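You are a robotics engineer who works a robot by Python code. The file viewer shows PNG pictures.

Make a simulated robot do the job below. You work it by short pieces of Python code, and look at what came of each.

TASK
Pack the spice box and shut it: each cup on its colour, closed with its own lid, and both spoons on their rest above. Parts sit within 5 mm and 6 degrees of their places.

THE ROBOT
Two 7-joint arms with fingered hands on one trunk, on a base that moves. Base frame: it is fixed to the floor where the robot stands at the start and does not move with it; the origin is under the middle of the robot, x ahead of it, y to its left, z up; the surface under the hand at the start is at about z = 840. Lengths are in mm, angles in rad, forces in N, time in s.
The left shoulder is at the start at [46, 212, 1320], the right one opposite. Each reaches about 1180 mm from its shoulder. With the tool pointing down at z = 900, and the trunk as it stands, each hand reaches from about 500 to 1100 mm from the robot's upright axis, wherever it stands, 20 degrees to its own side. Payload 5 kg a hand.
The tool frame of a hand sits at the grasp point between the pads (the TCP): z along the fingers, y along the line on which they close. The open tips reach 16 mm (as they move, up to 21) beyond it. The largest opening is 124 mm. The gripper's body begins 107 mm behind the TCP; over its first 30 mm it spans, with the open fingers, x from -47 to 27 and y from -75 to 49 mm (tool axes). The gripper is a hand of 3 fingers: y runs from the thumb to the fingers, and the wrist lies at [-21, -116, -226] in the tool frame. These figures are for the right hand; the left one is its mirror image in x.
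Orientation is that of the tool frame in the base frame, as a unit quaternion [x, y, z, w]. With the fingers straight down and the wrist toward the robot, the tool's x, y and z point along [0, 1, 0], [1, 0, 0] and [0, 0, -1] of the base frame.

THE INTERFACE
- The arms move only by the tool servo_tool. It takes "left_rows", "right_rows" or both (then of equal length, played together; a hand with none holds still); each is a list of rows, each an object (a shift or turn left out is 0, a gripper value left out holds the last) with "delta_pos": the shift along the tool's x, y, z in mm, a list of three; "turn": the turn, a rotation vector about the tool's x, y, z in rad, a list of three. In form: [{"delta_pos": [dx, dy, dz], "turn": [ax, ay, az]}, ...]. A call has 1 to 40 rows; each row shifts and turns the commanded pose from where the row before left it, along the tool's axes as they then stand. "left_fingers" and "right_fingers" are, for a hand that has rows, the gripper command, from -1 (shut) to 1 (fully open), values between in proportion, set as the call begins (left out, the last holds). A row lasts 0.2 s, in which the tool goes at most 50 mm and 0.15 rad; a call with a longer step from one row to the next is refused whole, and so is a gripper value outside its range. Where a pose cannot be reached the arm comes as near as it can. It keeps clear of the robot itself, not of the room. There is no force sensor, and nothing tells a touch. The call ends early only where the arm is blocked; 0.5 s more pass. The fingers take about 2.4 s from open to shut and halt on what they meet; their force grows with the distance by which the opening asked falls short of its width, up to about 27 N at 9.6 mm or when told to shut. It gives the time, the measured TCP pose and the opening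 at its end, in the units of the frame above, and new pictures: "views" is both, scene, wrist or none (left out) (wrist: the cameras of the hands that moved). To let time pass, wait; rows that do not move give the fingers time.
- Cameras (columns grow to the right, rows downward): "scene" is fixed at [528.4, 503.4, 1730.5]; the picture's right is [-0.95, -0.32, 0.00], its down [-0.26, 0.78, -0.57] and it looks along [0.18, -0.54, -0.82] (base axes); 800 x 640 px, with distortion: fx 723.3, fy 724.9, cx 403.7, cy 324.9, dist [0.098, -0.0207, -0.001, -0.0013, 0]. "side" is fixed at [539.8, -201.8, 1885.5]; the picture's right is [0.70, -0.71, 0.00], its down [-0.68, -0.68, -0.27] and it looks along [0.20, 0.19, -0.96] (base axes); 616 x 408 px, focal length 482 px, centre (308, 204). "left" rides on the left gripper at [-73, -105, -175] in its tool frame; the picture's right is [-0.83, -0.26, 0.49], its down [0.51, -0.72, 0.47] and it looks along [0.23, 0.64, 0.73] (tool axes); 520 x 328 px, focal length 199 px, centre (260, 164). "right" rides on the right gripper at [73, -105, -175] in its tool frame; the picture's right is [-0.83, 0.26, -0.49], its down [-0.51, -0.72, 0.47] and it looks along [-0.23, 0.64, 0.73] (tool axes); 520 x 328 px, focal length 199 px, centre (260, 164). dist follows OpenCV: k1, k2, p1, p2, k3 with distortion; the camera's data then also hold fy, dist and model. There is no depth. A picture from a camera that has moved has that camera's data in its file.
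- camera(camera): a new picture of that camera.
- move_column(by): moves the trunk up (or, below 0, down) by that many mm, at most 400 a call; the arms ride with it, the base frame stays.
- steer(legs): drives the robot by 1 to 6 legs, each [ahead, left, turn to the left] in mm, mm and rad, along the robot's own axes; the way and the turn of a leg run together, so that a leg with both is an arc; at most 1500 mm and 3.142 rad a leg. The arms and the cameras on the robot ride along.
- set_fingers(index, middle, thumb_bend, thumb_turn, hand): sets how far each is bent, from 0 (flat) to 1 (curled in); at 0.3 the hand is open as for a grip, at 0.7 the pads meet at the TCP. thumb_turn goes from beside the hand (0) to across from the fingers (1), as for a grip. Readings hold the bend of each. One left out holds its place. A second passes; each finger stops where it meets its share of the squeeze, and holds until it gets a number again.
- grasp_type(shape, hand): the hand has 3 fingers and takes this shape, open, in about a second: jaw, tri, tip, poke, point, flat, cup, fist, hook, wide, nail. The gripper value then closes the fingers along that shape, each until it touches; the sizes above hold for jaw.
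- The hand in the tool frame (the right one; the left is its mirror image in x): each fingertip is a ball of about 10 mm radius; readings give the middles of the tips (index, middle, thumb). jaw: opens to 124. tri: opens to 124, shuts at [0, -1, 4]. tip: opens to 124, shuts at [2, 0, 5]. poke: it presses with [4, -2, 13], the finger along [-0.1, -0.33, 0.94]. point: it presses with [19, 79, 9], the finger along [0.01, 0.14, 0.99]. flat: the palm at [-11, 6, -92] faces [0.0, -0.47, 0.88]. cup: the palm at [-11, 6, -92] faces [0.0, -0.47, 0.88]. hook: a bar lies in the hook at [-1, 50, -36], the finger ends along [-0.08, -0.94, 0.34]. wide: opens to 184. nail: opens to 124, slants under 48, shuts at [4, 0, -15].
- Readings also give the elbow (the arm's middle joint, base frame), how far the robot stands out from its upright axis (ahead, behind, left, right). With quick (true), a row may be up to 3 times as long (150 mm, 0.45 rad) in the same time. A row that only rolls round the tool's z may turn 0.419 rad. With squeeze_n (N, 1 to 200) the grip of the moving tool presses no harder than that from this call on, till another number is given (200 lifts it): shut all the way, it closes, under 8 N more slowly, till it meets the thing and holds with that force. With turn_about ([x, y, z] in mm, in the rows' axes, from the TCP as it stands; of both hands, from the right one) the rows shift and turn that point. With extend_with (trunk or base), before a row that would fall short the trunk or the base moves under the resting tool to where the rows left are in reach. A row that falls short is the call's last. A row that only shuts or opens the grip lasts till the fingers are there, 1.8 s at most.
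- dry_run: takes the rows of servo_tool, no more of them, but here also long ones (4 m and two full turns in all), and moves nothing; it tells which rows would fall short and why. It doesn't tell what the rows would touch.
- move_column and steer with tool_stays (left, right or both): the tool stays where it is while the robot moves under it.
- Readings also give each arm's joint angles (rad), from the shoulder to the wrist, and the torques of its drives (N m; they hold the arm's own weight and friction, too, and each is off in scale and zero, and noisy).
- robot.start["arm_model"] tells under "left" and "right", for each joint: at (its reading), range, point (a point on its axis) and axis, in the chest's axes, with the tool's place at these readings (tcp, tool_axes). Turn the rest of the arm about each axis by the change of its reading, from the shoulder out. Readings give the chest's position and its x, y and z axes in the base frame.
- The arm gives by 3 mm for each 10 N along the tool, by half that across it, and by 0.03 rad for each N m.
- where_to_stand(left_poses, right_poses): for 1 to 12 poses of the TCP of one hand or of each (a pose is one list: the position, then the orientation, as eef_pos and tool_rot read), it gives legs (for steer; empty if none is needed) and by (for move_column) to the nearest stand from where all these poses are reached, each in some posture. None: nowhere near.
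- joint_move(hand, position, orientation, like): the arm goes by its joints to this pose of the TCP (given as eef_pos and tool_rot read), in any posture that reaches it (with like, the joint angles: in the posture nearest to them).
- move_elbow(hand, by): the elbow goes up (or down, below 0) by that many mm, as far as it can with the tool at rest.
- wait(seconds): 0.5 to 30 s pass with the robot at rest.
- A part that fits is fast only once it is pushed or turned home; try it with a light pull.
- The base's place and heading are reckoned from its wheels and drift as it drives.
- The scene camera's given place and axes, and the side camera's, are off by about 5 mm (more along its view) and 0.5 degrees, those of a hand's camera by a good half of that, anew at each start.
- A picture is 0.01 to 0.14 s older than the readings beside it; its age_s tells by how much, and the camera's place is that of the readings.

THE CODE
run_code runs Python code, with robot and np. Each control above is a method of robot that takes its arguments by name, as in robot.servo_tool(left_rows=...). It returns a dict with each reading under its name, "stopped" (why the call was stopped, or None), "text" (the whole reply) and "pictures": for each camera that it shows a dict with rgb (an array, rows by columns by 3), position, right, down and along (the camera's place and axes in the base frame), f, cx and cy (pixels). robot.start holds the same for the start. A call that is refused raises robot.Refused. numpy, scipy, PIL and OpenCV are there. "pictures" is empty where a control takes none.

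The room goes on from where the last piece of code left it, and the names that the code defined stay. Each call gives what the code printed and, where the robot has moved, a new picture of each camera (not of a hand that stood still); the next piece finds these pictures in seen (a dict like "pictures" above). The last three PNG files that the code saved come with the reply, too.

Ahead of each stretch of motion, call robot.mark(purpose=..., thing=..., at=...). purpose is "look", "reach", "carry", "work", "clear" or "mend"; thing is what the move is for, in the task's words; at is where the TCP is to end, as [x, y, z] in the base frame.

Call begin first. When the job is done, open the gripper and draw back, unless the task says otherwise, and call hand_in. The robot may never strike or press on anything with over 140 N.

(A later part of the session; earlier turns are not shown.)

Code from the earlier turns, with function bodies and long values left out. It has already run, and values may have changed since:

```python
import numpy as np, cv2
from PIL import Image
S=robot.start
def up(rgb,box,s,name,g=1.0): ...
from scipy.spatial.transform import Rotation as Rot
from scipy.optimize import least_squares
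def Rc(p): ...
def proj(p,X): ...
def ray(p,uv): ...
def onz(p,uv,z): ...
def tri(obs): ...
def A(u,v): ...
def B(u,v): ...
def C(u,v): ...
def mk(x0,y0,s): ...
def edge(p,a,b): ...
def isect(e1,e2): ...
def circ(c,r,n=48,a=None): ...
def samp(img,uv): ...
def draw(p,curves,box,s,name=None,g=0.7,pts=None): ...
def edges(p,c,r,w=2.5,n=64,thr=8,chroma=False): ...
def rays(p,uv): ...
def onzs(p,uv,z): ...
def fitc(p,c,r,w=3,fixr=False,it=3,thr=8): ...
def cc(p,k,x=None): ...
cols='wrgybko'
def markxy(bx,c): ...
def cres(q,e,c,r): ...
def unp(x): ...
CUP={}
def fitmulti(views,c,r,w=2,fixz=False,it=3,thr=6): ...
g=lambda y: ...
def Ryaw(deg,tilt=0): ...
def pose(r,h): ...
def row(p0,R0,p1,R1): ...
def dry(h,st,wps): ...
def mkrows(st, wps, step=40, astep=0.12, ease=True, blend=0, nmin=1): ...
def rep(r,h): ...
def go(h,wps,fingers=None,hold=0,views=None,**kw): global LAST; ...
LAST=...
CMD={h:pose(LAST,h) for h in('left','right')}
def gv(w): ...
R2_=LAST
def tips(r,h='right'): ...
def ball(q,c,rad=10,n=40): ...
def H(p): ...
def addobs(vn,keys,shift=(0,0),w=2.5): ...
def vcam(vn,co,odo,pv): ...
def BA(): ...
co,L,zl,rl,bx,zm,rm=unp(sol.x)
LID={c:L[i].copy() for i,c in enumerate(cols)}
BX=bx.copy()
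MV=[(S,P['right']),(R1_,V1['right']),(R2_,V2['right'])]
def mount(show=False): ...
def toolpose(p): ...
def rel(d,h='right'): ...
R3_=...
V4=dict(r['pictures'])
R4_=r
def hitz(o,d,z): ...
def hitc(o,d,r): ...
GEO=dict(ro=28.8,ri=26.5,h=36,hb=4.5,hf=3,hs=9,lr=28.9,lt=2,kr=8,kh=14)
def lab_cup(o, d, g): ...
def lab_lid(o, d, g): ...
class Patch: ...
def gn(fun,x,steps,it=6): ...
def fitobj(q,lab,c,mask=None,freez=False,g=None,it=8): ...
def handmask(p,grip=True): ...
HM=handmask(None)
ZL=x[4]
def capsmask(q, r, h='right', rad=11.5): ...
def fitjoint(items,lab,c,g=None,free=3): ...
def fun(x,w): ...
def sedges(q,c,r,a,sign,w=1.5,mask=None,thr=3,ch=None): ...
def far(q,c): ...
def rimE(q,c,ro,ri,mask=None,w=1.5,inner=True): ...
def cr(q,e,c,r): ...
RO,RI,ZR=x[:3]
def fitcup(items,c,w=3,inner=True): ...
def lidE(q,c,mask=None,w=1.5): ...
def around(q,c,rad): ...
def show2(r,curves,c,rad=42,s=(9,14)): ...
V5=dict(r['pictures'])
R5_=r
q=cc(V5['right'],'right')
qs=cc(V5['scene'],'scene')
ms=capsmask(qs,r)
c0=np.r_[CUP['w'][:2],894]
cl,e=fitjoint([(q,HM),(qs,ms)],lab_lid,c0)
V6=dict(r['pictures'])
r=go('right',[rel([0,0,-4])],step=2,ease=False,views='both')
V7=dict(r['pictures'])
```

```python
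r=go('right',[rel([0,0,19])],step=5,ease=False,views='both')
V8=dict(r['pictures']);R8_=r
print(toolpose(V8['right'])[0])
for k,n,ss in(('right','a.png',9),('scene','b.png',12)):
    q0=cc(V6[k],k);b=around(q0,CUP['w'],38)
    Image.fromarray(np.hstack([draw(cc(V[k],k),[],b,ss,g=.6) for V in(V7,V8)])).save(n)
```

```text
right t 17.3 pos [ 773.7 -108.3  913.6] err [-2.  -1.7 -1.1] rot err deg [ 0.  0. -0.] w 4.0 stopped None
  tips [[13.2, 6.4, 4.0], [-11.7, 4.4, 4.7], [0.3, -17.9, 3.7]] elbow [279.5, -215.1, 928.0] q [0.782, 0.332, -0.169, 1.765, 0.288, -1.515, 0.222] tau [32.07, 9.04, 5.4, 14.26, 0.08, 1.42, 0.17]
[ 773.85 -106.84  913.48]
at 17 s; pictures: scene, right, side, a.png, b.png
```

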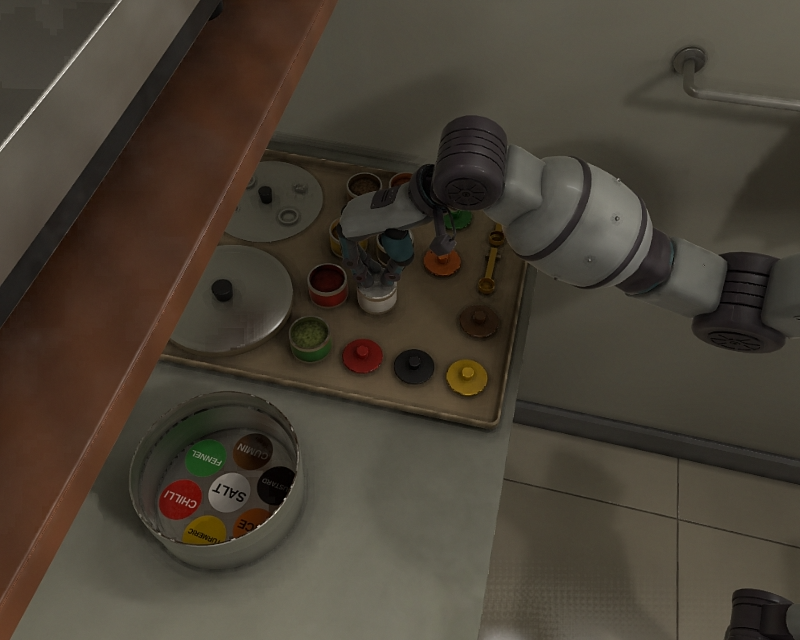

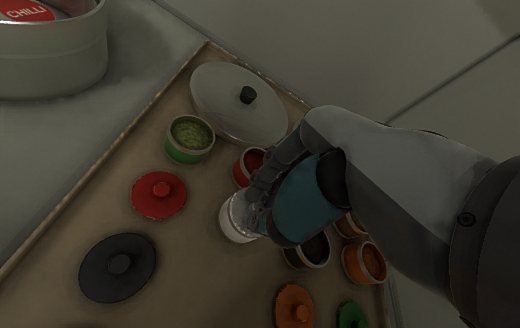

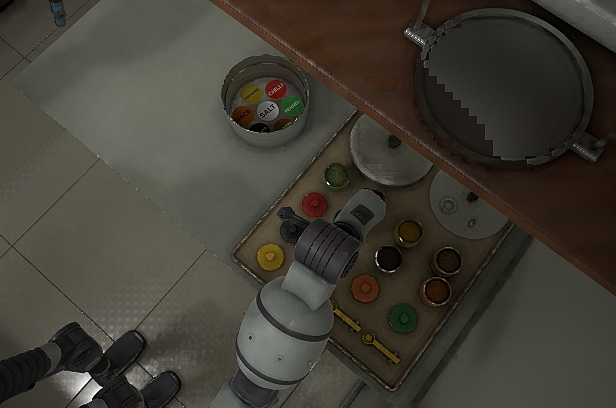

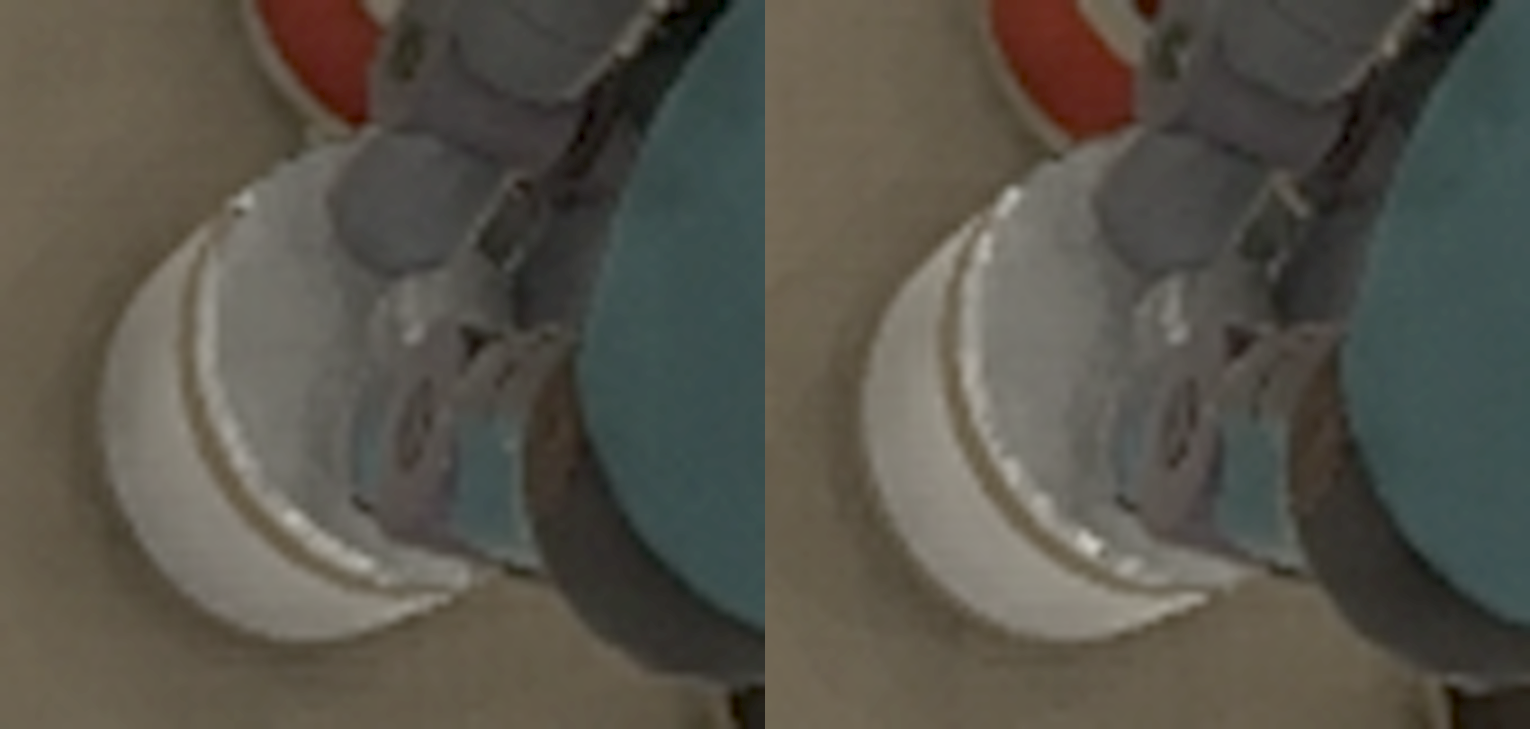

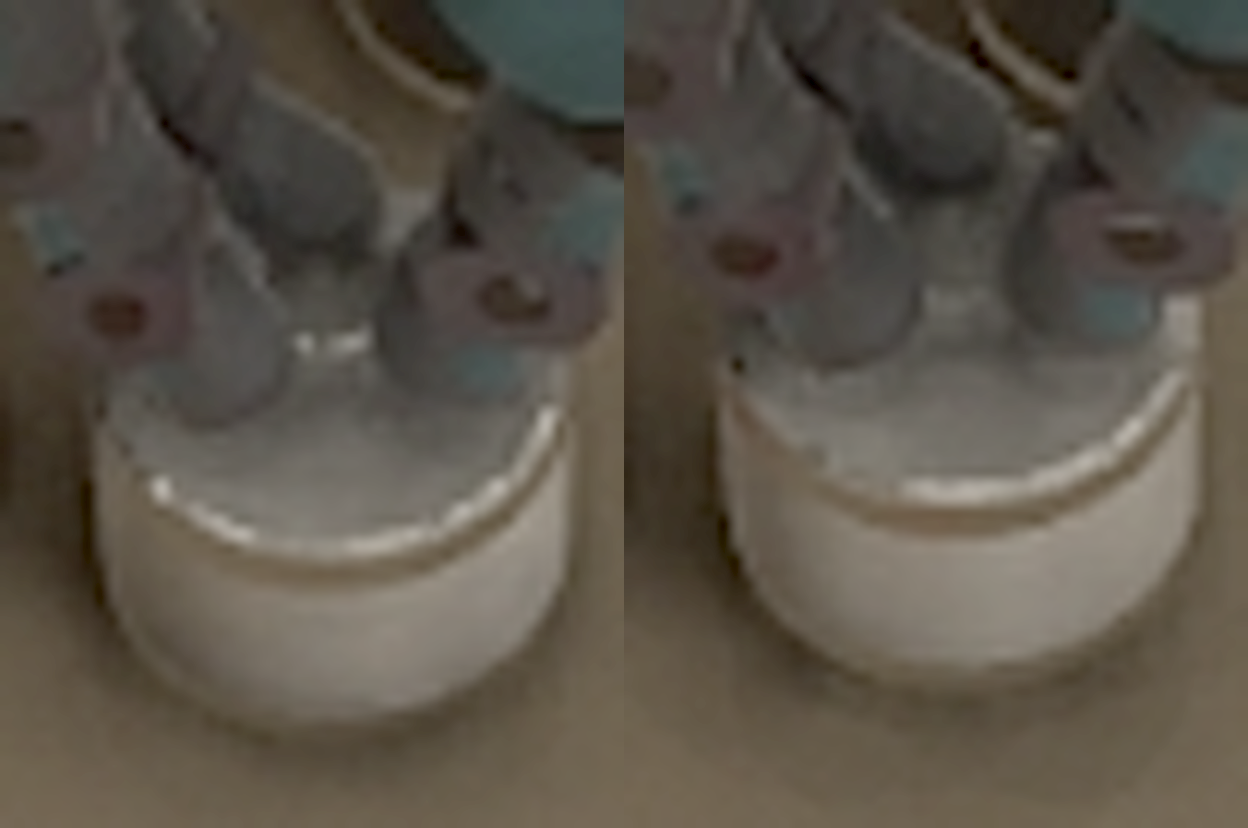

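```python
robot.mark(purpose='carry',thing='salt cup to its white mark',at=[850,233,902])
p=CMD['right'][0]
r=go('right',[([p[0],p[1],975],Ryaw(0)),([800,20,1012],Ryaw(0)),([851.2,233.6,1012],Ryaw(0)),([851.2,233.6,922],Ryaw(0))],step=35,blend=30,views='both')
V9=dict(r['pictures']);R9_=r;MV.append((r,V9['right']))
print(toolpose(V9['right'])[0])
```

```text
right t 20.9 pos [851.9 231.3 920.7] err [ 0.7 -2.3 -1.3] rot err deg [0.   0.16 0.  ] w 3.8 stopped None
  tips [[12.9, 8.2, 4.2], [-11.7, 4.4, 4.7], [0.5, -17.9, 3.3]] elbow [432.2, -88.0, 1030.1] q [1.199, 0.099, -0.827, 1.356, 0.236, -1.442, 0.775] tau [39.56, -2.35, 8.31, 14.95, -0.77, 1.19, 0.15]
[852.47 231.67 921.47]
at 21 s; pictures: scene, right, side
```

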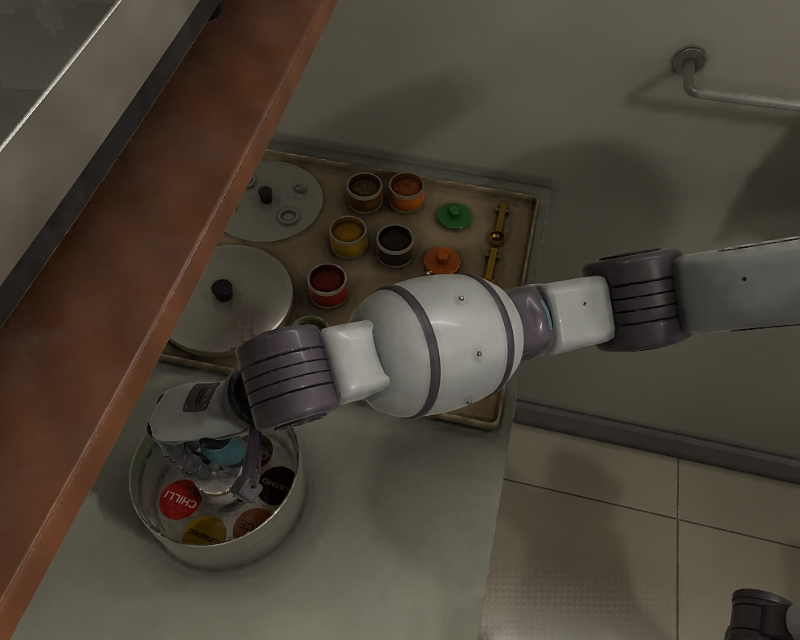

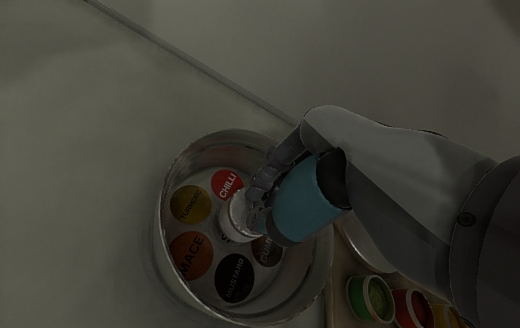

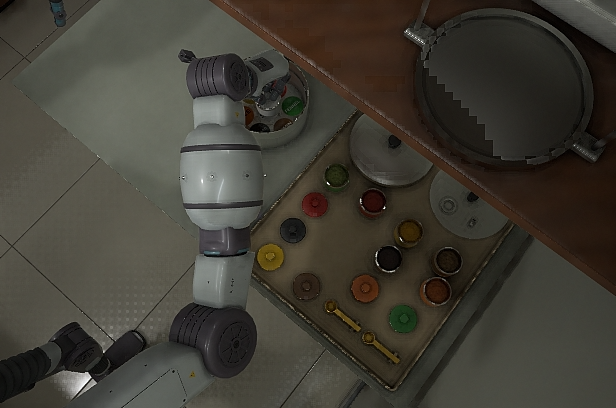

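```python
def shifted(q,x):
    q=dict(q);q['position']=q['position']+x[:3];R=Rot.from_rotvec(x[3:6]).as_matrix()
    for a in('right','down','along'): q[a]=R@q[a]
    return q
def heldmask(q,c,h=42):
    m=np.zeros(q['rgb'].shape[:2],np.uint8)
    uv=proj(q,np.vstack([circ(c,31),circ(np.array(c)-[0,0,h],31)]))
    cv2.fillConvexPoly(m,cv2.convexHull(np.round(uv).astype(np.int32)),1);return m>0
def register(q,circles,mask,w=3,sig=(2,2,1.5,.002,.002,.003)):
    # circles: list of (centre,r,angles,sign)
    x=np.zeros(6)
    for it in range(4):
        q1=shifted(q,x);E=[sedges(q1,c,r,a,sg,w if it==0 else 1.3,mask,4) for c,r,a,sg in circles]
        def f(x):
            q1=shifted(q,x);return np.r_[np.arcsinh(np.concatenate([cr(q1,e,c,r) for e,(c,r,a,sg) in zip(E,circles)])/.25)/2.5,x/np.array(sig)]
        s=least_squares(f,x,x_scale=sig);x=s.x
    print('reg',x[:3],np.degrees(x[3:]),'n',[len(e) for e in E],'med px',round(float(np.median(abs(np.sinh(s.fun[:-6]*2.5)*.25))),2))
    return shifted(q,x)
AA=np.linspace(-np.pi,np.pi,64,endpoint=False)
def MK(c): return np.r_[markxy(BX,c),zm]
q=cc(V9['right'],'right');qs=cc(V9['scene'],'scene');ms=capsmask(qs,R9_)
tp=toolpose(V9['right'])[0];c0=tp+[-1.7,.9,-18.3]
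q2=register(q,[(MK(c),rm,AA,0) for c in 'yokrb'],HM|heldmask(q,c0))
c1=c0+q2['position']-q['position']
print('lid hand',fitjoint([(q2,HM)],lab_lid,c1,free=2),'scene',fitjoint([(qs,ms)],lab_lid,c1,free=2))
cl,e=fitjoint([(q2,HM),(qs,ms)],lab_lid,c1);print('joint',cl,e,'target',MK('w'))
cur=[circ(MK(c),rm,50) for c in cols]+[circ(cl,28.9,60),circ(cl-[0,0,40],28.9,60),circ([*BX[:2],903.5],90.5,120),circ([*BX[:2],927.5],96,120),circ([*BX[:2],zm],90.5,120)]
draw(q2,cur,(145,115,345,328),5,'a.png',g=.55);draw(qs,cur,(120,380,320,580),5,'b.png',g=.6)
```

```text
reg [ 0.62 -0.29  0.41] [-0.04 -0.06 -0.01] n [64, 52, 64, 45, 31] med px 0.19
lid hand (array([851.18, 233.24, 903.58]), np.float64(4.4)) scene (array([850.89, 233.73, 903.58]), np.float64(4.1))
joint [852.11 232.83 901.42] 4.2 target [848.34 233.71 842.89]
at 21 s; pictures: a.png, b.png
```

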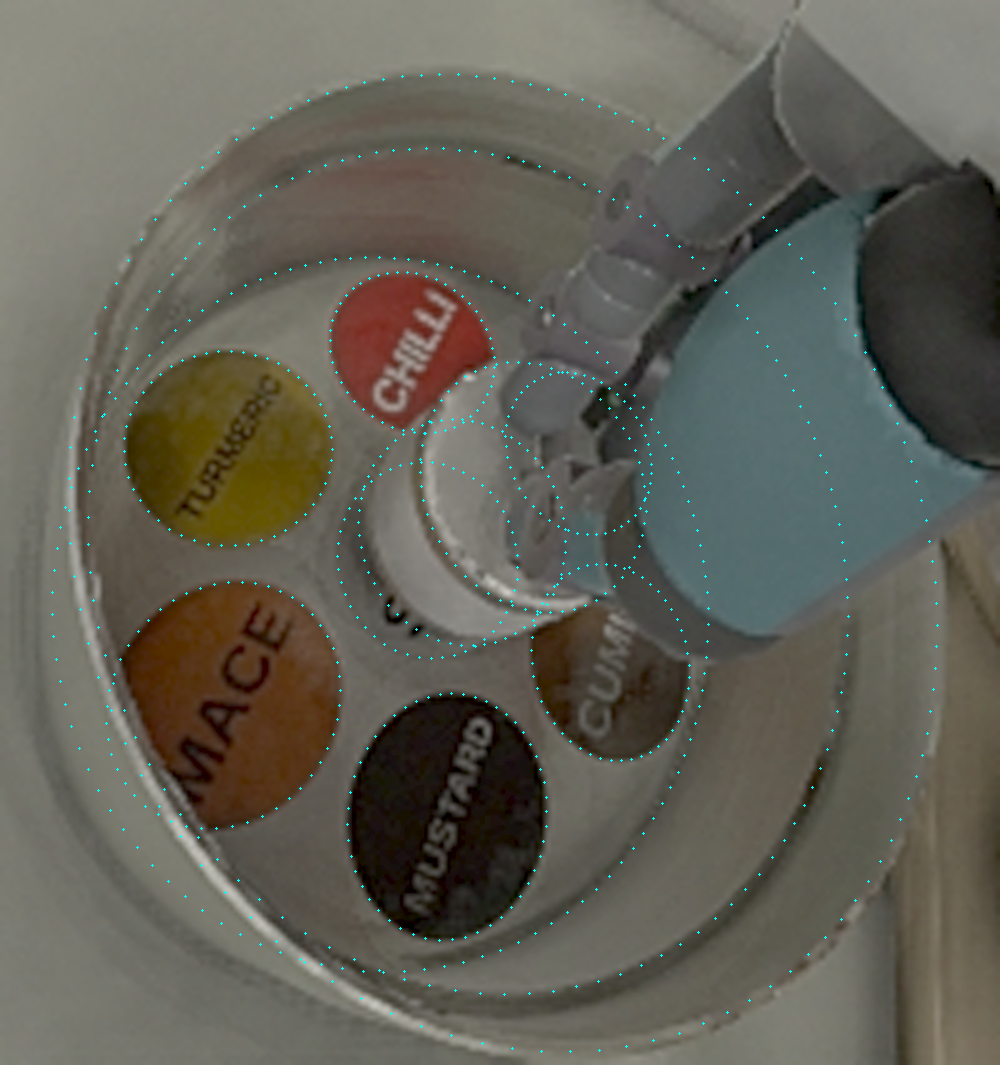

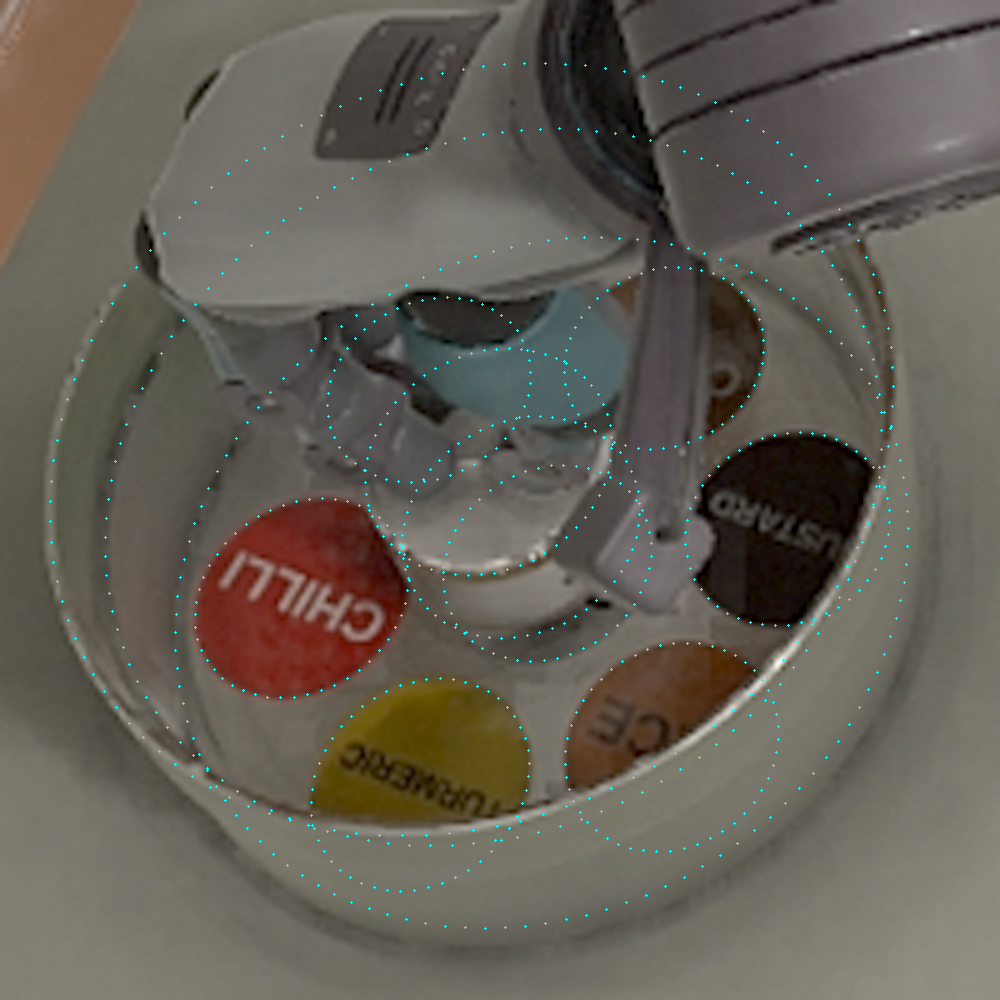

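```python
r=go('right',[rel([-3,.4,-8]),rel([-3,.4,-20.5])],step=7,views='both')
V10=dict(r['pictures']);R10_=r;MV.append((r,V10['right']))
q=cc(V10['right'],'right');qs=cc(V10['scene'],'scene');ms=capsmask(qs,r)
tp=toolpose(V10['right'])[0];c0=tp+[-1.7,.9,-18.3];print(tp)
q2=register(q,[(MK(c),rm,AA,0) for c in 'yokrb'],HM|heldmask(q,c0))
c1=c0+q2['position']-q['position']
print('lid hand',fitjoint([(q2,HM)],lab_lid,c1,free=2),'scene',fitjoint([(qs,ms)],lab_lid,c1,free=2))
cl=np.r_[BX[:2],884]
cur=[circ(MK(c),rm,50) for c in 'yokrb']+[circ(cl,28.9,40),circ(MK('w'),28.9,40)]
draw(q2,cur,(170,160,300,290),8,'a.png',g=.55);draw(qs,cur,(170,430,280,540),9,'b.png',g=.6)
```

```text
right t 22.2 pos [847.2 232.5 902.6] err [-1.  -1.5  1.1] rot err deg [ 0.  0. -0.] w 3.9 stopped None
  tips [[12.9, 8.2, 4.2], [-11.7, 4.4, 4.7], [0.5, -17.9, 3.3]] elbow [423.7, -85.4, 1019.4] q [1.176, 0.099, -0.833, 1.347, 0.22, -1.417, 0.782] tau [36.22, -3.39, 7.33, 11.09, -0.46, 1.19, 0.15]
[848.6  231.84 904.54]
reg [ 1.01 -0.15 -0.67] [-0.01 -0.05 -0.02] n [64, 45, 64, 44, 27] med px 0.19
lid hand (array([847.67, 233.55, 885.57]), np.float64(4.2)) scene (array([847.72, 233.52, 885.57]), np.float64(4.1))
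at 22 s; pictures: scene, right, side, a.png, b.png
```

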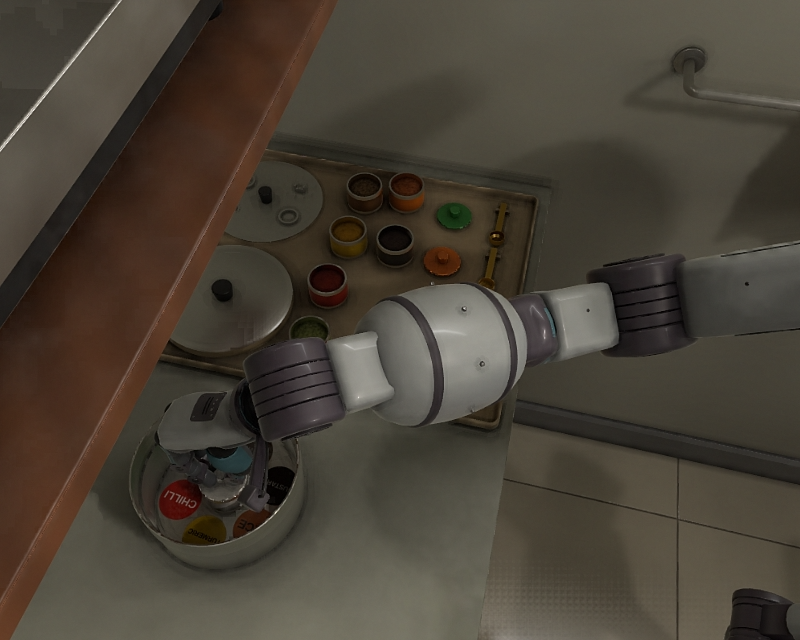

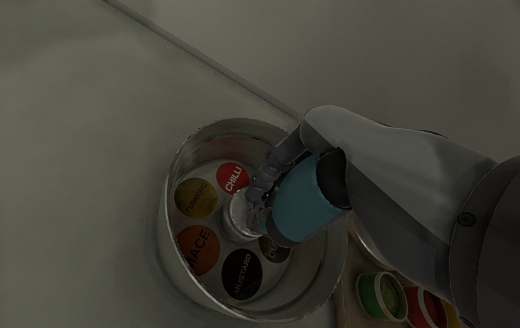

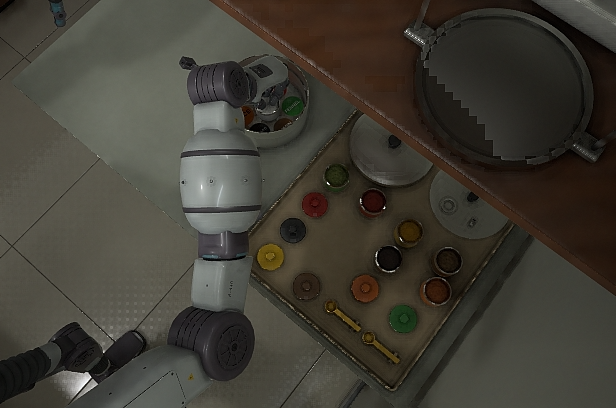

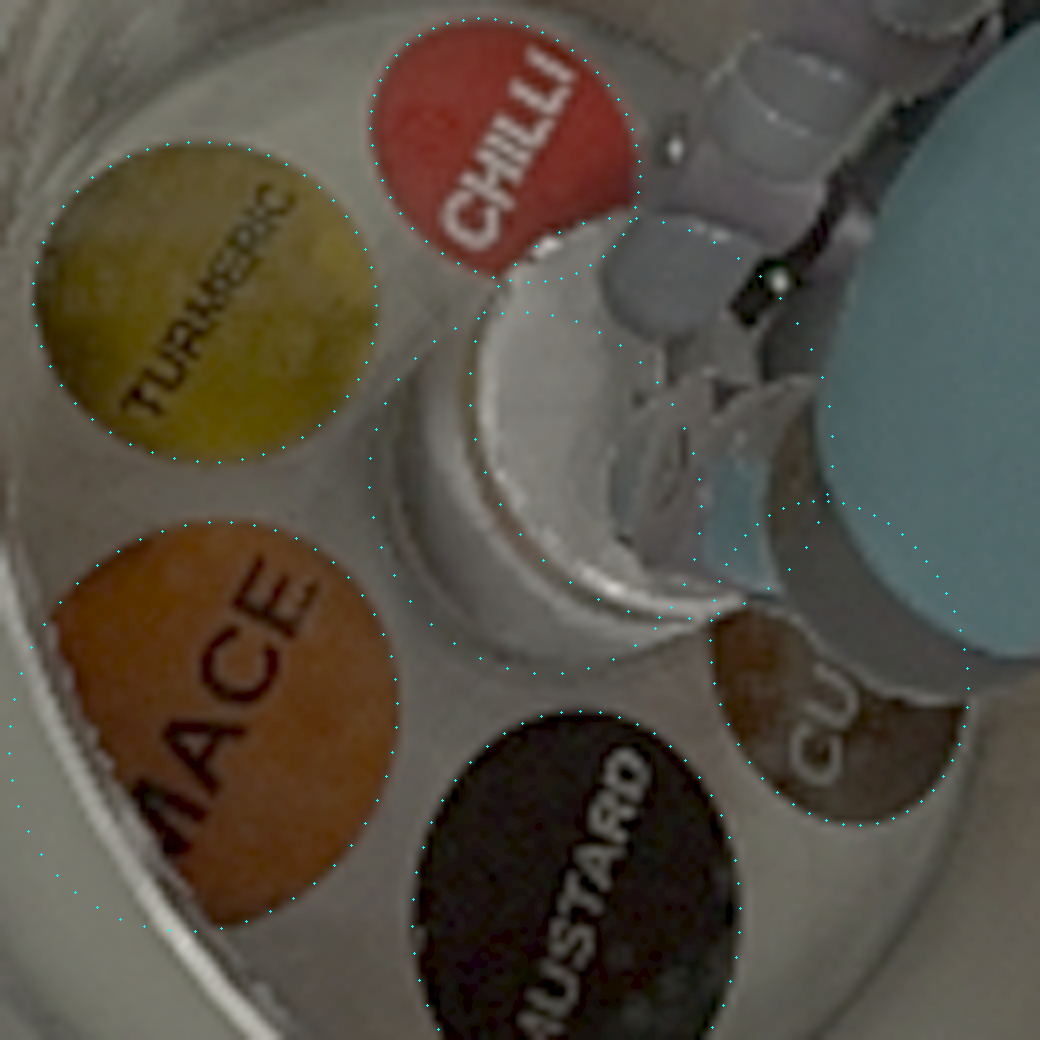

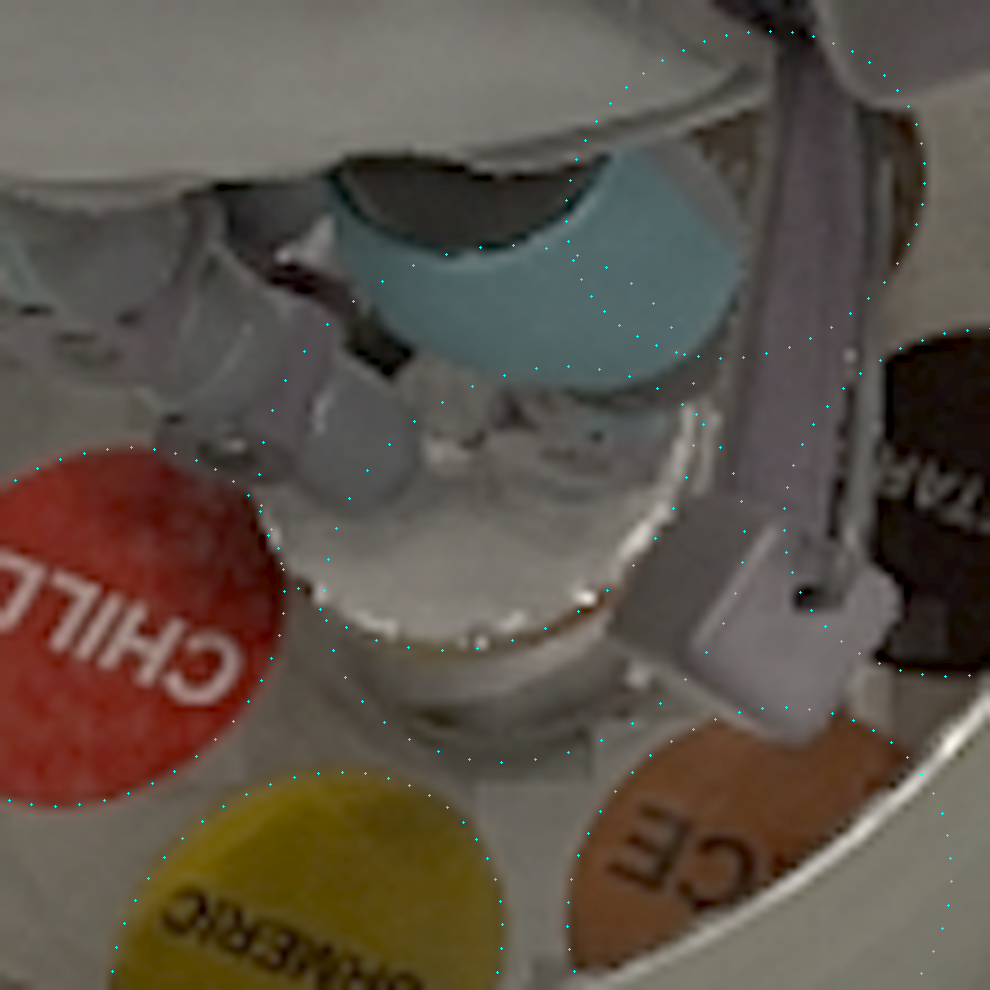

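```python
qs=cc(V4['scene'],'scene');p_,R_=toolpose(V4['right']);A5=mk(350,240,10)
for n,uv,x in [('idx PIP',(565,345),22),('idx DIP',(643,486),21),('PIP back',(492,330),20),('DIP back',(583,480),20),('th IP',(985,481),10),('th IP back',(1060,485),9),('th prox back',(1112,392),5),('th MP back',(1222,255),0),('idx prox back',(490,180),18)]:
    d=R_.T@ray(qs,A5(*uv));o=R_.T@(qs['position']-p_);print(n,o+d*(x-o[0])/d[0])
q=cc(V4['right'],'right');L5=mk(195,140,10)
for n,a,b in [('idx PIP',(565,345),(745,160)),('idx DIP',(643,486),(592,380)),('th IP',(985,481),(588,795))]:
    X,e=tri([(qs,A5(*a)),(q,L5(*b))]);print(n,R_.T@(X-p_),e)
```

```text
idx PIP [ 22.    29.1  -36.08]
idx DIP [21.   17.54 -8.31]
PIP back [ 20.    40.39 -32.38]
DIP back [20.   26.72 -4.55]
th IP [ 10.   -28.78 -15.8 ]
th IP back [  9.   -39.19 -18.12]
th prox back [  5.   -44.14 -36.03]
th MP back [  0.   -55.79 -64.17]
idx prox back [ 18.    41.46 -61.59]
idx PIP [ 24.86  28.15 -39.69] [array([0. , 0.1]), array([ 0.1, -0. ])]
idx DIP [ 23.08  16.87 -10.95] [array([0. , 0.1]), array([ 0.1, -0. ])]
th IP [ 12.85 -29.44 -19.49] [array([0., 0.]), array([ 0., -0.])]
at 22 s; pictures: none, as the robot has not moved
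```

```python
def go2(h,pre,wps,fingers=None,views=None,squeeze_n=None,extend_with=None,tail=None,**kw):
    # pre: rows of zeros first; tail: (waypoints, options) played on in the same call
    global LAST
    rows,out=mkrows(CMD[h],wps,**kw);end=out[-1]
    for w2,k2 in (tail or []):
        r2,o2=mkrows(end,w2,**k2);rows+=r2;end=o2[-1]
    rows=[dict(delta_pos=[0,0,0])]*pre+rows
    a={h+'_rows':rows};d=robot.dry_run(**a)
    if not d['text'].startswith('every row') and not extend_with: print('NOT MOVED',d['text']);return None
    if fingers is not None: a[h+'_fingers']=float(fingers)
    for k,v in dict(views=views,squeeze_n=squeeze_n,extend_with=extend_with).items():
        if v: a[k]=v
    r=robot.servo_tool(**a);LAST=r;CMD[h]=end;rep(r,h)
    if r['stopped']: print(r['text'])
    if views and h=='right': MV.append((r,r['pictures']['right']));print('  cam-tool',toolpose(r['pictures']['right'])[0])
    return r
OFF=np.array([1.0,1.0,0])
NAME=dict(w='salt',r='chilli',g='fennel',y='turmeric',b='cumin',k='mustard',o='mace');COL=dict(w='white',r='red',g='green',y='yellow',b='brown',k='black',o='orange')
def release_up(thing,z=962):
    p,R=CMD['right'];robot.mark(purpose='clear',thing=thing,at=[p[0],p[1],z])
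    return go('right',[],fingers=gv(22),hold=1)
def reach_lid(c,yaw=0,via=None,z=868.5):
    p,R=CMD['right'];Rg=Ryaw(yaw);t=np.r_[LID[c],z]+OFF+Rg@np.array([-.3,1.,0])
    robot.mark(purpose='reach',thing=COL[c]+' lid',at=t.tolist())
    wps=[([p[0],p[1],968],R)]+(via or [])+[([t[0],t[1],955],Rg),([t[0],t[1],884],Rg)]
    return go2('right',0,wps,step=38,blend=25,tail=[([(t,Rg)],dict(step=7,ease=False))],views='both')
LID['k']=np.array([685.2,-16.3]);LID['y']=np.array([609.5,-23.7]);LID['r']=np.array([760.65,-8.85])
r=release_up('salt cup')
r=reach_lid('k')
show2(r,[circ(np.r_[LID['k'],ZL],28.9,40)],np.r_[LID['k'],ZL+15],rad=38)
```

```text
right t 23.7 pos [849.5 232.  902.6] err [ 1.3 -2.   1.1] rot err deg [ 0.   -0.16 -0.  ] w 29.6 stopped None
  tips [[11.5, 27.3, 5.1], [-13.2, 21.4, 5.1], [0.3, -27.4, 4.1]] elbow [423.7, -85.4, 1019.4] q [1.176, 0.099, -0.834, 1.349, 0.218, -1.415, 0.782] tau [37.15, -1.52, 7.39, 11.22, -0.32, 0.4, -0.06]
right t 27.5 pos [685.8 -15.5 867.8] err [-1.4  0.1 -0.7] rot err deg [0. 0. 0.] w 20.8 stopped None
  tips [[12.0, 20.9, 5.6], [-12.3, 21.6, 5.4], [-0.4, -22.5, 4.3]] elbow [253.6, -323.4, 971.6] q [0.794, 0.614, -0.646, 1.965, 0.358, -1.435, 0.75] tau [25.76, 8.93, 9.09, 10.9, -0.41, 0.9, 0.13]
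  cam-tool [685.91 -15.81 869.06]
at 27 s; pictures: scene, right, side, a.png, b.png
```

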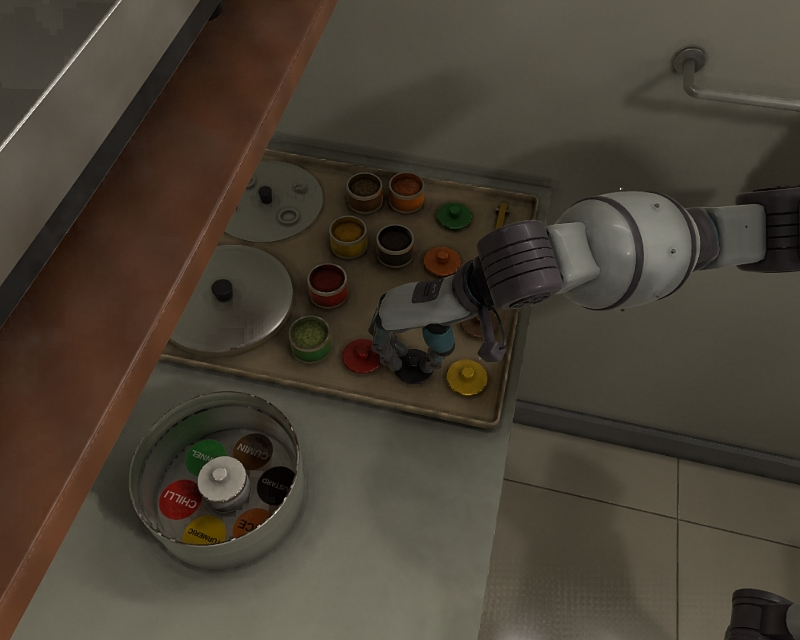

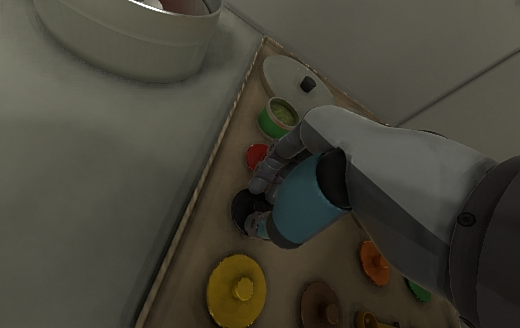

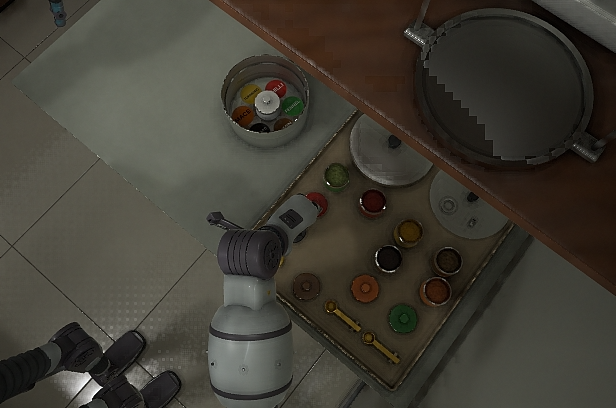

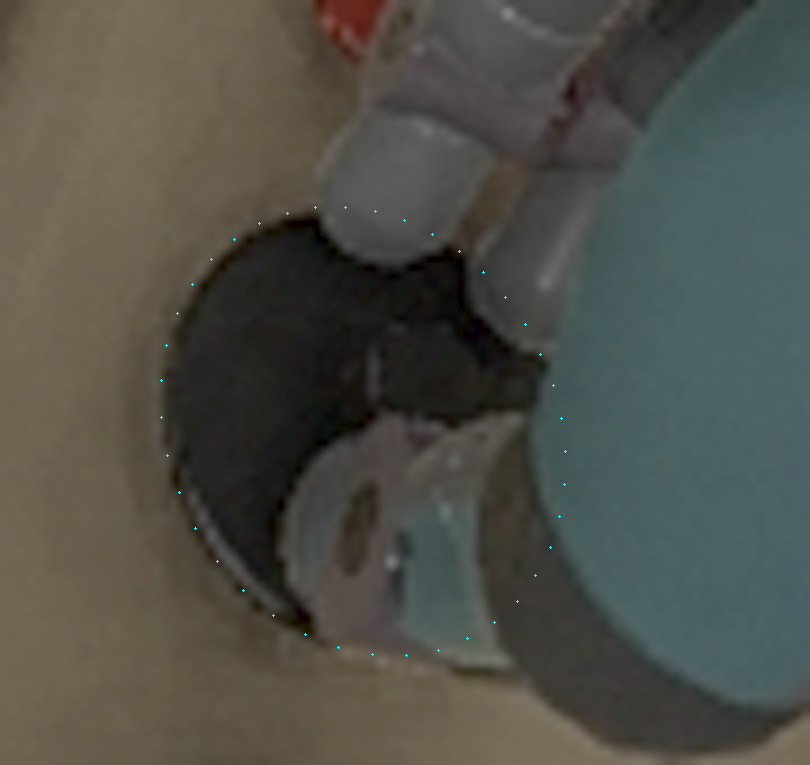

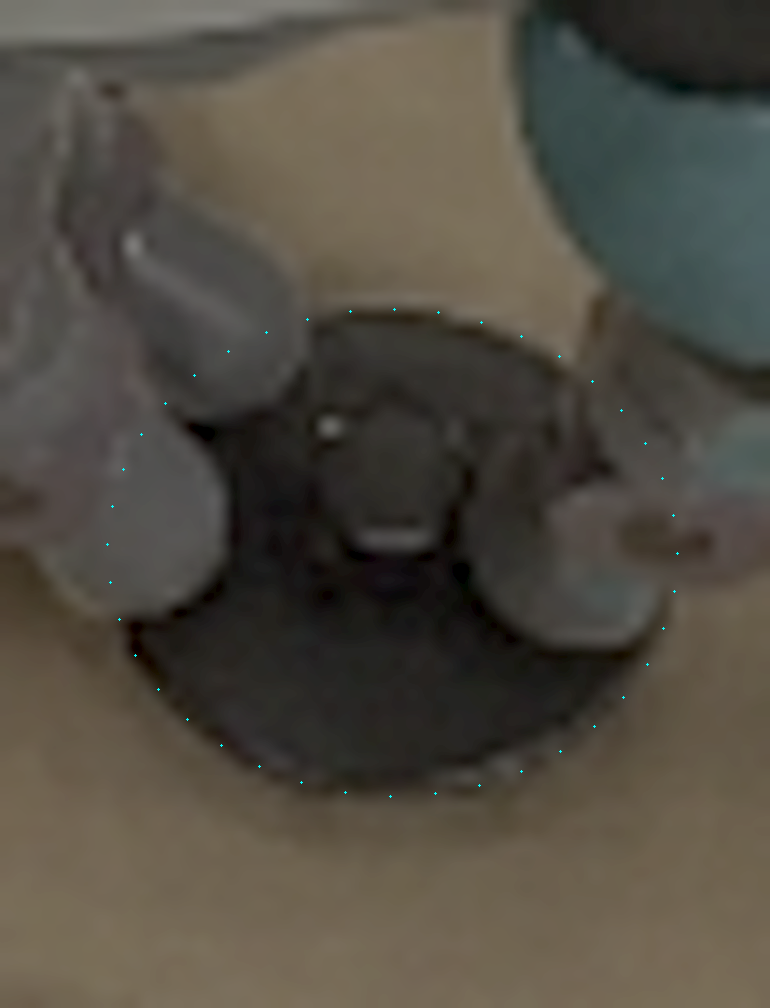

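```python
RK=LAST
AM=S['arm_model']['right']
def fk(qj,r):
    Rch=np.array(r['chest axes']).T;pch=np.array(r['chest position'])
    R=np.eye(3);t=np.zeros(3);pts=[];axs=[]
    for i in range(7):
        a=np.array(AM['axis'][i]);p=np.array(AM['point'][i]);pts.append(R@p+t);axs.append(R@a)
        Ri=Rot.from_rotvec(a/np.linalg.norm(a)*(qj[i]-AM['at'][i])).as_matrix();t=R@(p-Ri@p)+t;R=R@Ri
    tcp=R@np.array(AM['tcp'])+t;Rt=R@np.array(AM['tool_axes']).T
    return Rch@tcp+pch,Rch@Rt,np.array(pts)@Rch.T+pch,np.array(axs)@Rch.T
def swivel(pts):
    s,e,w=pts[1],pts[3],pts[5];u=(w-s)/np.linalg.norm(w-s);v=e-s;v-=u*(v@u);dn=np.array([0,0,-1.]);dn-=u*(dn@u);dn/=np.linalg.norm(dn)
    return np.degrees(np.arctan2(v@np.cross(u,dn),v@dn))
def simik(q0,r,poses,W=np.ones(7)):
    qj=np.array(q0,float);out=[]
    for P_,R_ in poses:
        for k in range(6):
            p,R,pts,axs=fk(qj,r);J=np.vstack([np.cross(axs,p-pts).T/300,axs.T])
            e=np.r_[(P_-p)/300,Rot.from_matrix(R_@R.T).as_rotvec()]
            qj+=W*(J.T@np.linalg.solve((J*W)@J.T+1e-5*np.eye(6),e))
        out.append((qj.copy(),fk(qj,r)[2]))
    return out
for r in (S,R2_,R3_,R4_,R5_,R8_,R9_,R10_,RK):
    p,R,pts,axs=fk(r['right_joint angles'],r);print(p-r['right_eef_pos'],pts[3],r['right_elbow'],round(swivel(pts),1))
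_,o=mkrows(pose(R8_,'right'),[([774,-106,975],Ryaw(0)),([800,20,1012],Ryaw(0)),([851.2,233.6,1012],Ryaw(0)),([851.2,233.6,922],Ryaw(0))])
print(simik(R8_['right_joint angles'],R8_,o)[-1][0],R9_['right_joint angles'])
_,o=mkrows(pose(R10_,'right'),[([848,233,968],Ryaw(0)),([686,-16,955],Ryaw(0)),([686,-16,868],Ryaw(0))])
print(simik(R10_['right_joint angles'],R8_,o)[-1][0],RK['right_joint angles'])
for t in ([780,-207,912],[704,-214,868],[801,-324,912],[713,-313,868],[640,-330,860]):
    _,o=mkrows(pose(RK,'right'),[(t,Ryaw(0))]);qj,pts=simik(RK['right_joint angles'],RK,o)[-1];print(t,qj,pts[3],swivel(pts))
```

```text
[ 0.09 -0.28 -1.29] [ 311.38 -370.48  952.04] [313.5, -368.4, 953.3] -20.7
[-0.17  0.31  0.31] [ 207.8  -231.98  900.29] [207.4, -234.1, 899.2] -23.6
[ 0.44 -1.29 -0.75] [ 193.81 -230.08  893.21] [192.6, -230.6, 893.2] -23.9
[-0.51  0.58  2.35] [ 216.67 -234.55  905.43] [217.8, -235.2, 904.3] -23.6
[0.61 0.57 2.09] [ 279.86 -213.1   928.4 ] [279.0, -213.0, 927.4] -22.1
[0.48 0.27 0.85] [ 278.95 -214.85  927.75] [279.5, -215.1, 928.0] -22.2
[0.44 1.77 1.94] [ 429.59  -85.67 1030.62] [432.2, -88.0, 1030.1] -38.5
[ 2.25 -0.27 -0.14] [ 422.91  -86.62 1021.68] [423.7, -85.4, 1019.4] -38.3
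[ 1.08 -1.16  0.22] [ 254.91 -323.28  972.34] [253.6, -323.4, 971.6] -48.0
[ 1.05 -0.08 -0.53  1.36 -0.03 -1.47  0.53] [1.199, 0.099, -0.827, 1.356, 0.236, -1.442, 0.775]
[ 0.79  0.61 -0.64  1.97  0.35 -1.44  0.74] [0.794, 0.614, -0.646, 1.965, 0.358, -1.435, 0.75]
[780, -207, 912] [ 0.9   0.78 -0.5   1.69  0.66 -1.25  0.46] [ 263.52 -391.19 1041.71] -54.28956029030243
[704, -214, 868] [ 0.7   0.89 -0.47  1.85  0.64 -1.18  0.56] [ 192.42 -426.97 1039.82] -60.845290608797
[801, -324, 912] [ 0.92  0.87 -0.45  1.51  0.82 -1.14  0.26] [ 253.63 -420.1  1071.23] -57.14671765872145
[713, -313, 868] [ 0.68  0.99 -0.41  1.73  0.8  -1.05  0.41] [ 172.28 -458.03 1074.14] -66.20186137335412
[640, -330, 860] [ 0.45  1.15 -0.33  1.87  0.82 -0.95  0.51] [ 107.09 -496.75 1118.8 ] -76.91080264935916
at 27 s; pictures: none, as the robot has not moved
```

```python
r=robot.move_elbow(hand='right',by=-75);LAST=r;rep(r,'right');print(r['text'].split('\n')[0])
def elbowpath(wps,**k):
    _,o=mkrows(CMD['right'],wps,**k);s=simik(LAST['right_joint angles'],LAST,o);E=np.array([p[3] for _,p in s])
    i=np.argmin(E[:,1]);print('elbow most right',E[i],'end',E[-1],'q',s[-1][0]);return E[i]
elbowpath([([780,-207,912],Ryaw(0))])
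```

```text
right t 28.7 pos [685.6 -15.6 867.7] err [-1.6  0.  -0.8] rot err deg [ 0.16  0.16 -0.16] w 21.7 stopped None
  tips [[12.0, 20.9, 5.6], [-12.3, 21.6, 5.4], [-0.4, -22.5, 4.3]] elbow [217.4, -225.9, 904.2] q [0.641, 0.372, -0.363, 1.963, 0.211, -1.517, 0.463] tau [24.42, 7.16, 5.4, 13.65, -0.26, 0.73, 0.19]
time: 28.7
elbow most right [ 262.81 -304.52  966.3 ] end [ 262.81 -304.52  966.3 ] q [ 0.79  0.54 -0.18  1.69  0.49 -1.4   0.22]
at 29 s; pictures: scene, side
```

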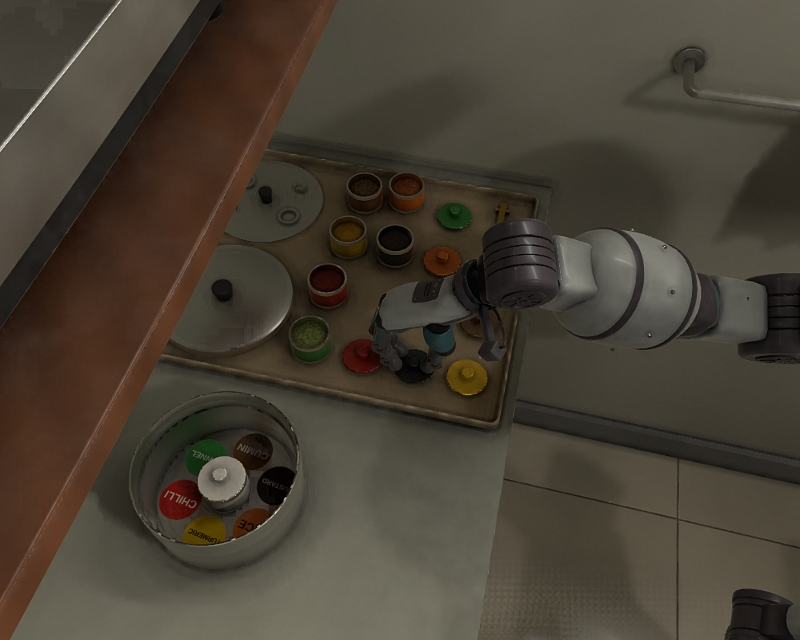

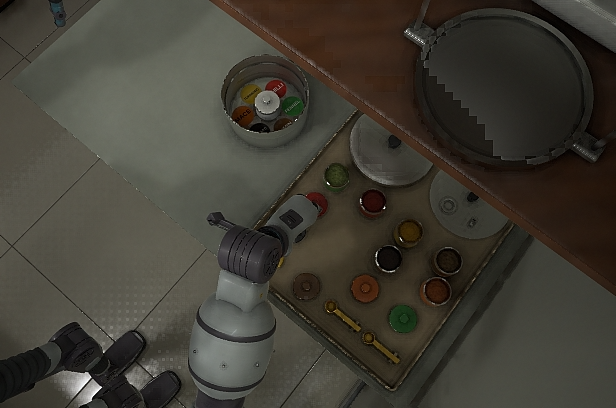

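```python
def grip():
    r=go('right',[],fingers=-1,hold=2,squeeze_n=20);return r
def gripcentre(r):
    T=np.array(r['right_fingertips']);A_=2*(T[1:,:2]-T[0,:2]);b=(T[1:,:2]**2).sum(1)-(T[0,:2]**2).sum();c=np.linalg.solve(A_,b)
    return c,np.linalg.norm(T[0,:2]-c)
def lid_to_cup(c,yaw=None,inh=(.5,-1.5)):
    p,R=CMD['right'];Rg=R if yaw is None else Ryaw(yaw)
    t=np.r_[CUP[c][:2],915]+OFF-Rg@np.array([*inh,0])
    robot.mark(purpose='carry',thing=COL[c]+' lid onto the '+NAME[c]+' cup',at=[t[0],t[1],903])
    wps=[([p[0],p[1],928],R),([t[0],t[1],928],Rg),(t,Rg)]
    e=elbowpath(wps)
    if e[1]<-365: print('elbow too far out');return None
    return go2('right',0,wps,step=30,blend=18,views='both')
def measure_hover(r,c):
    V=r['pictures'];q=cc(V['right'],'right');qs=cc(V['scene'],'scene');ms=capsmask(qs,r)
    tp,Rt=toolpose(V['right']);c0=tp+Rt@np.array([.5,-1.5,18.3])
    circles=[]
    for k in REM:
        if k!=c:
            circles+=[(np.r_[LID[k],ZL-1],GEO['lr'],AA,0),(CUP[k],RI,AA,1)]
    hm=HM|heldmask(q,c0,52)
    for k in REM: pass
    q2=register(q,circles,hm,w=2) if circles else q
    c1=c0+q2['position']-q['position']
    a=fitjoint([(q2,HM)],lab_lid,c1,free=2);b=fitjoint([(qs,ms)],lab_lid,c1,free=2);cl,e=fitjoint([(q2,HM),(qs,ms)],lab_lid,c1)
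    print('pred',c1,'hand',a[0],'scene',b[0],'joint',cl,'cup',CUP[c])
    cur=[circ(a[0],GEO['lr'],50),circ(CUP[c],RO,50),circ(CUP[c]-[0,0,34],RO,50)]
    draw(q2,cur,around(q2,CUP[c],40),9,'a.png',g=.55);draw(qs,cur,around(qs,CUP[c],40),14,'b.png',g=.55)
    return c1,a[0],b[0],cl
REM=list('kborgy')
r=grip();print(gripcentre(r))
if r['right_width']<9 and gripcentre(r)[1]>13.5:
    r=lid_to_cup('k');print(gripcentre(r));M=measure_hover(r,'k')
```

```text
right t 29.6 pos [686.1 -15.9 868. ] err [-1.1 -0.3 -0.5] rot err deg [ 0.    0.   -0.16] w 7.1 stopped None
  tips [[12.9, 8.5, 6.6], [-13.5, 9.8, 5.3], [-0.1, -20.9, 3.8]] elbow [218.9, -223.5, 900.6] q [0.641, 0.372, -0.365, 1.965, 0.208, -1.517, 0.464] tau [23.3, 7.65, 4.89, 12.12, -0.01, 0.45, 0.07]
(array([-0.9 , -2.97]), np.float64(17.94426683494419))
elbow most right [ 269.38 -300.24  967.12] end [ 266.42 -299.19  964.57] q [ 0.79  0.53 -0.17  1.69  0.48 -1.41  0.2 ]
right t 32.5 pos [ 784.3 -207.9  912.8] err [ 1.77 -1.16 -2.2 ] rot err deg [-0.    0.16 -0.16] w 3.0 stopped None
  tips [[14.4, 6.0, 5.2], [-13.1, 7.4, 4.5], [-0.2, -17.2, 3.1]] elbow [265.2, -297.1, 965.3] q [0.792, 0.522, -0.166, 1.681, 0.48, -1.412, 0.201] tau [30.56, 13.99, 7.49, 14.6, 0.03, 1.4, 0.21]
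  cam-tool [ 782.28 -206.26  912.55]
(array([ 0.24, -1.29]), np.float64(15.921053951813152))
reg [ 0.6  -0.37 -0.63] [-0.21 -0.1   0.02] n [0, 0, 60, 36, 61, 64, 33, 64, 0, 29] med px 0.19
pred [ 781.38 -206.09  893.61] hand [ 779.24 -205.89  893.61] scene [ 783.99 -207.28  893.61] joint [ 782.19 -206.91  888.55] cup [ 780.03 -207.24  881.98]
at 32 s; pictures: scene, right, side, a.png, b.png
```

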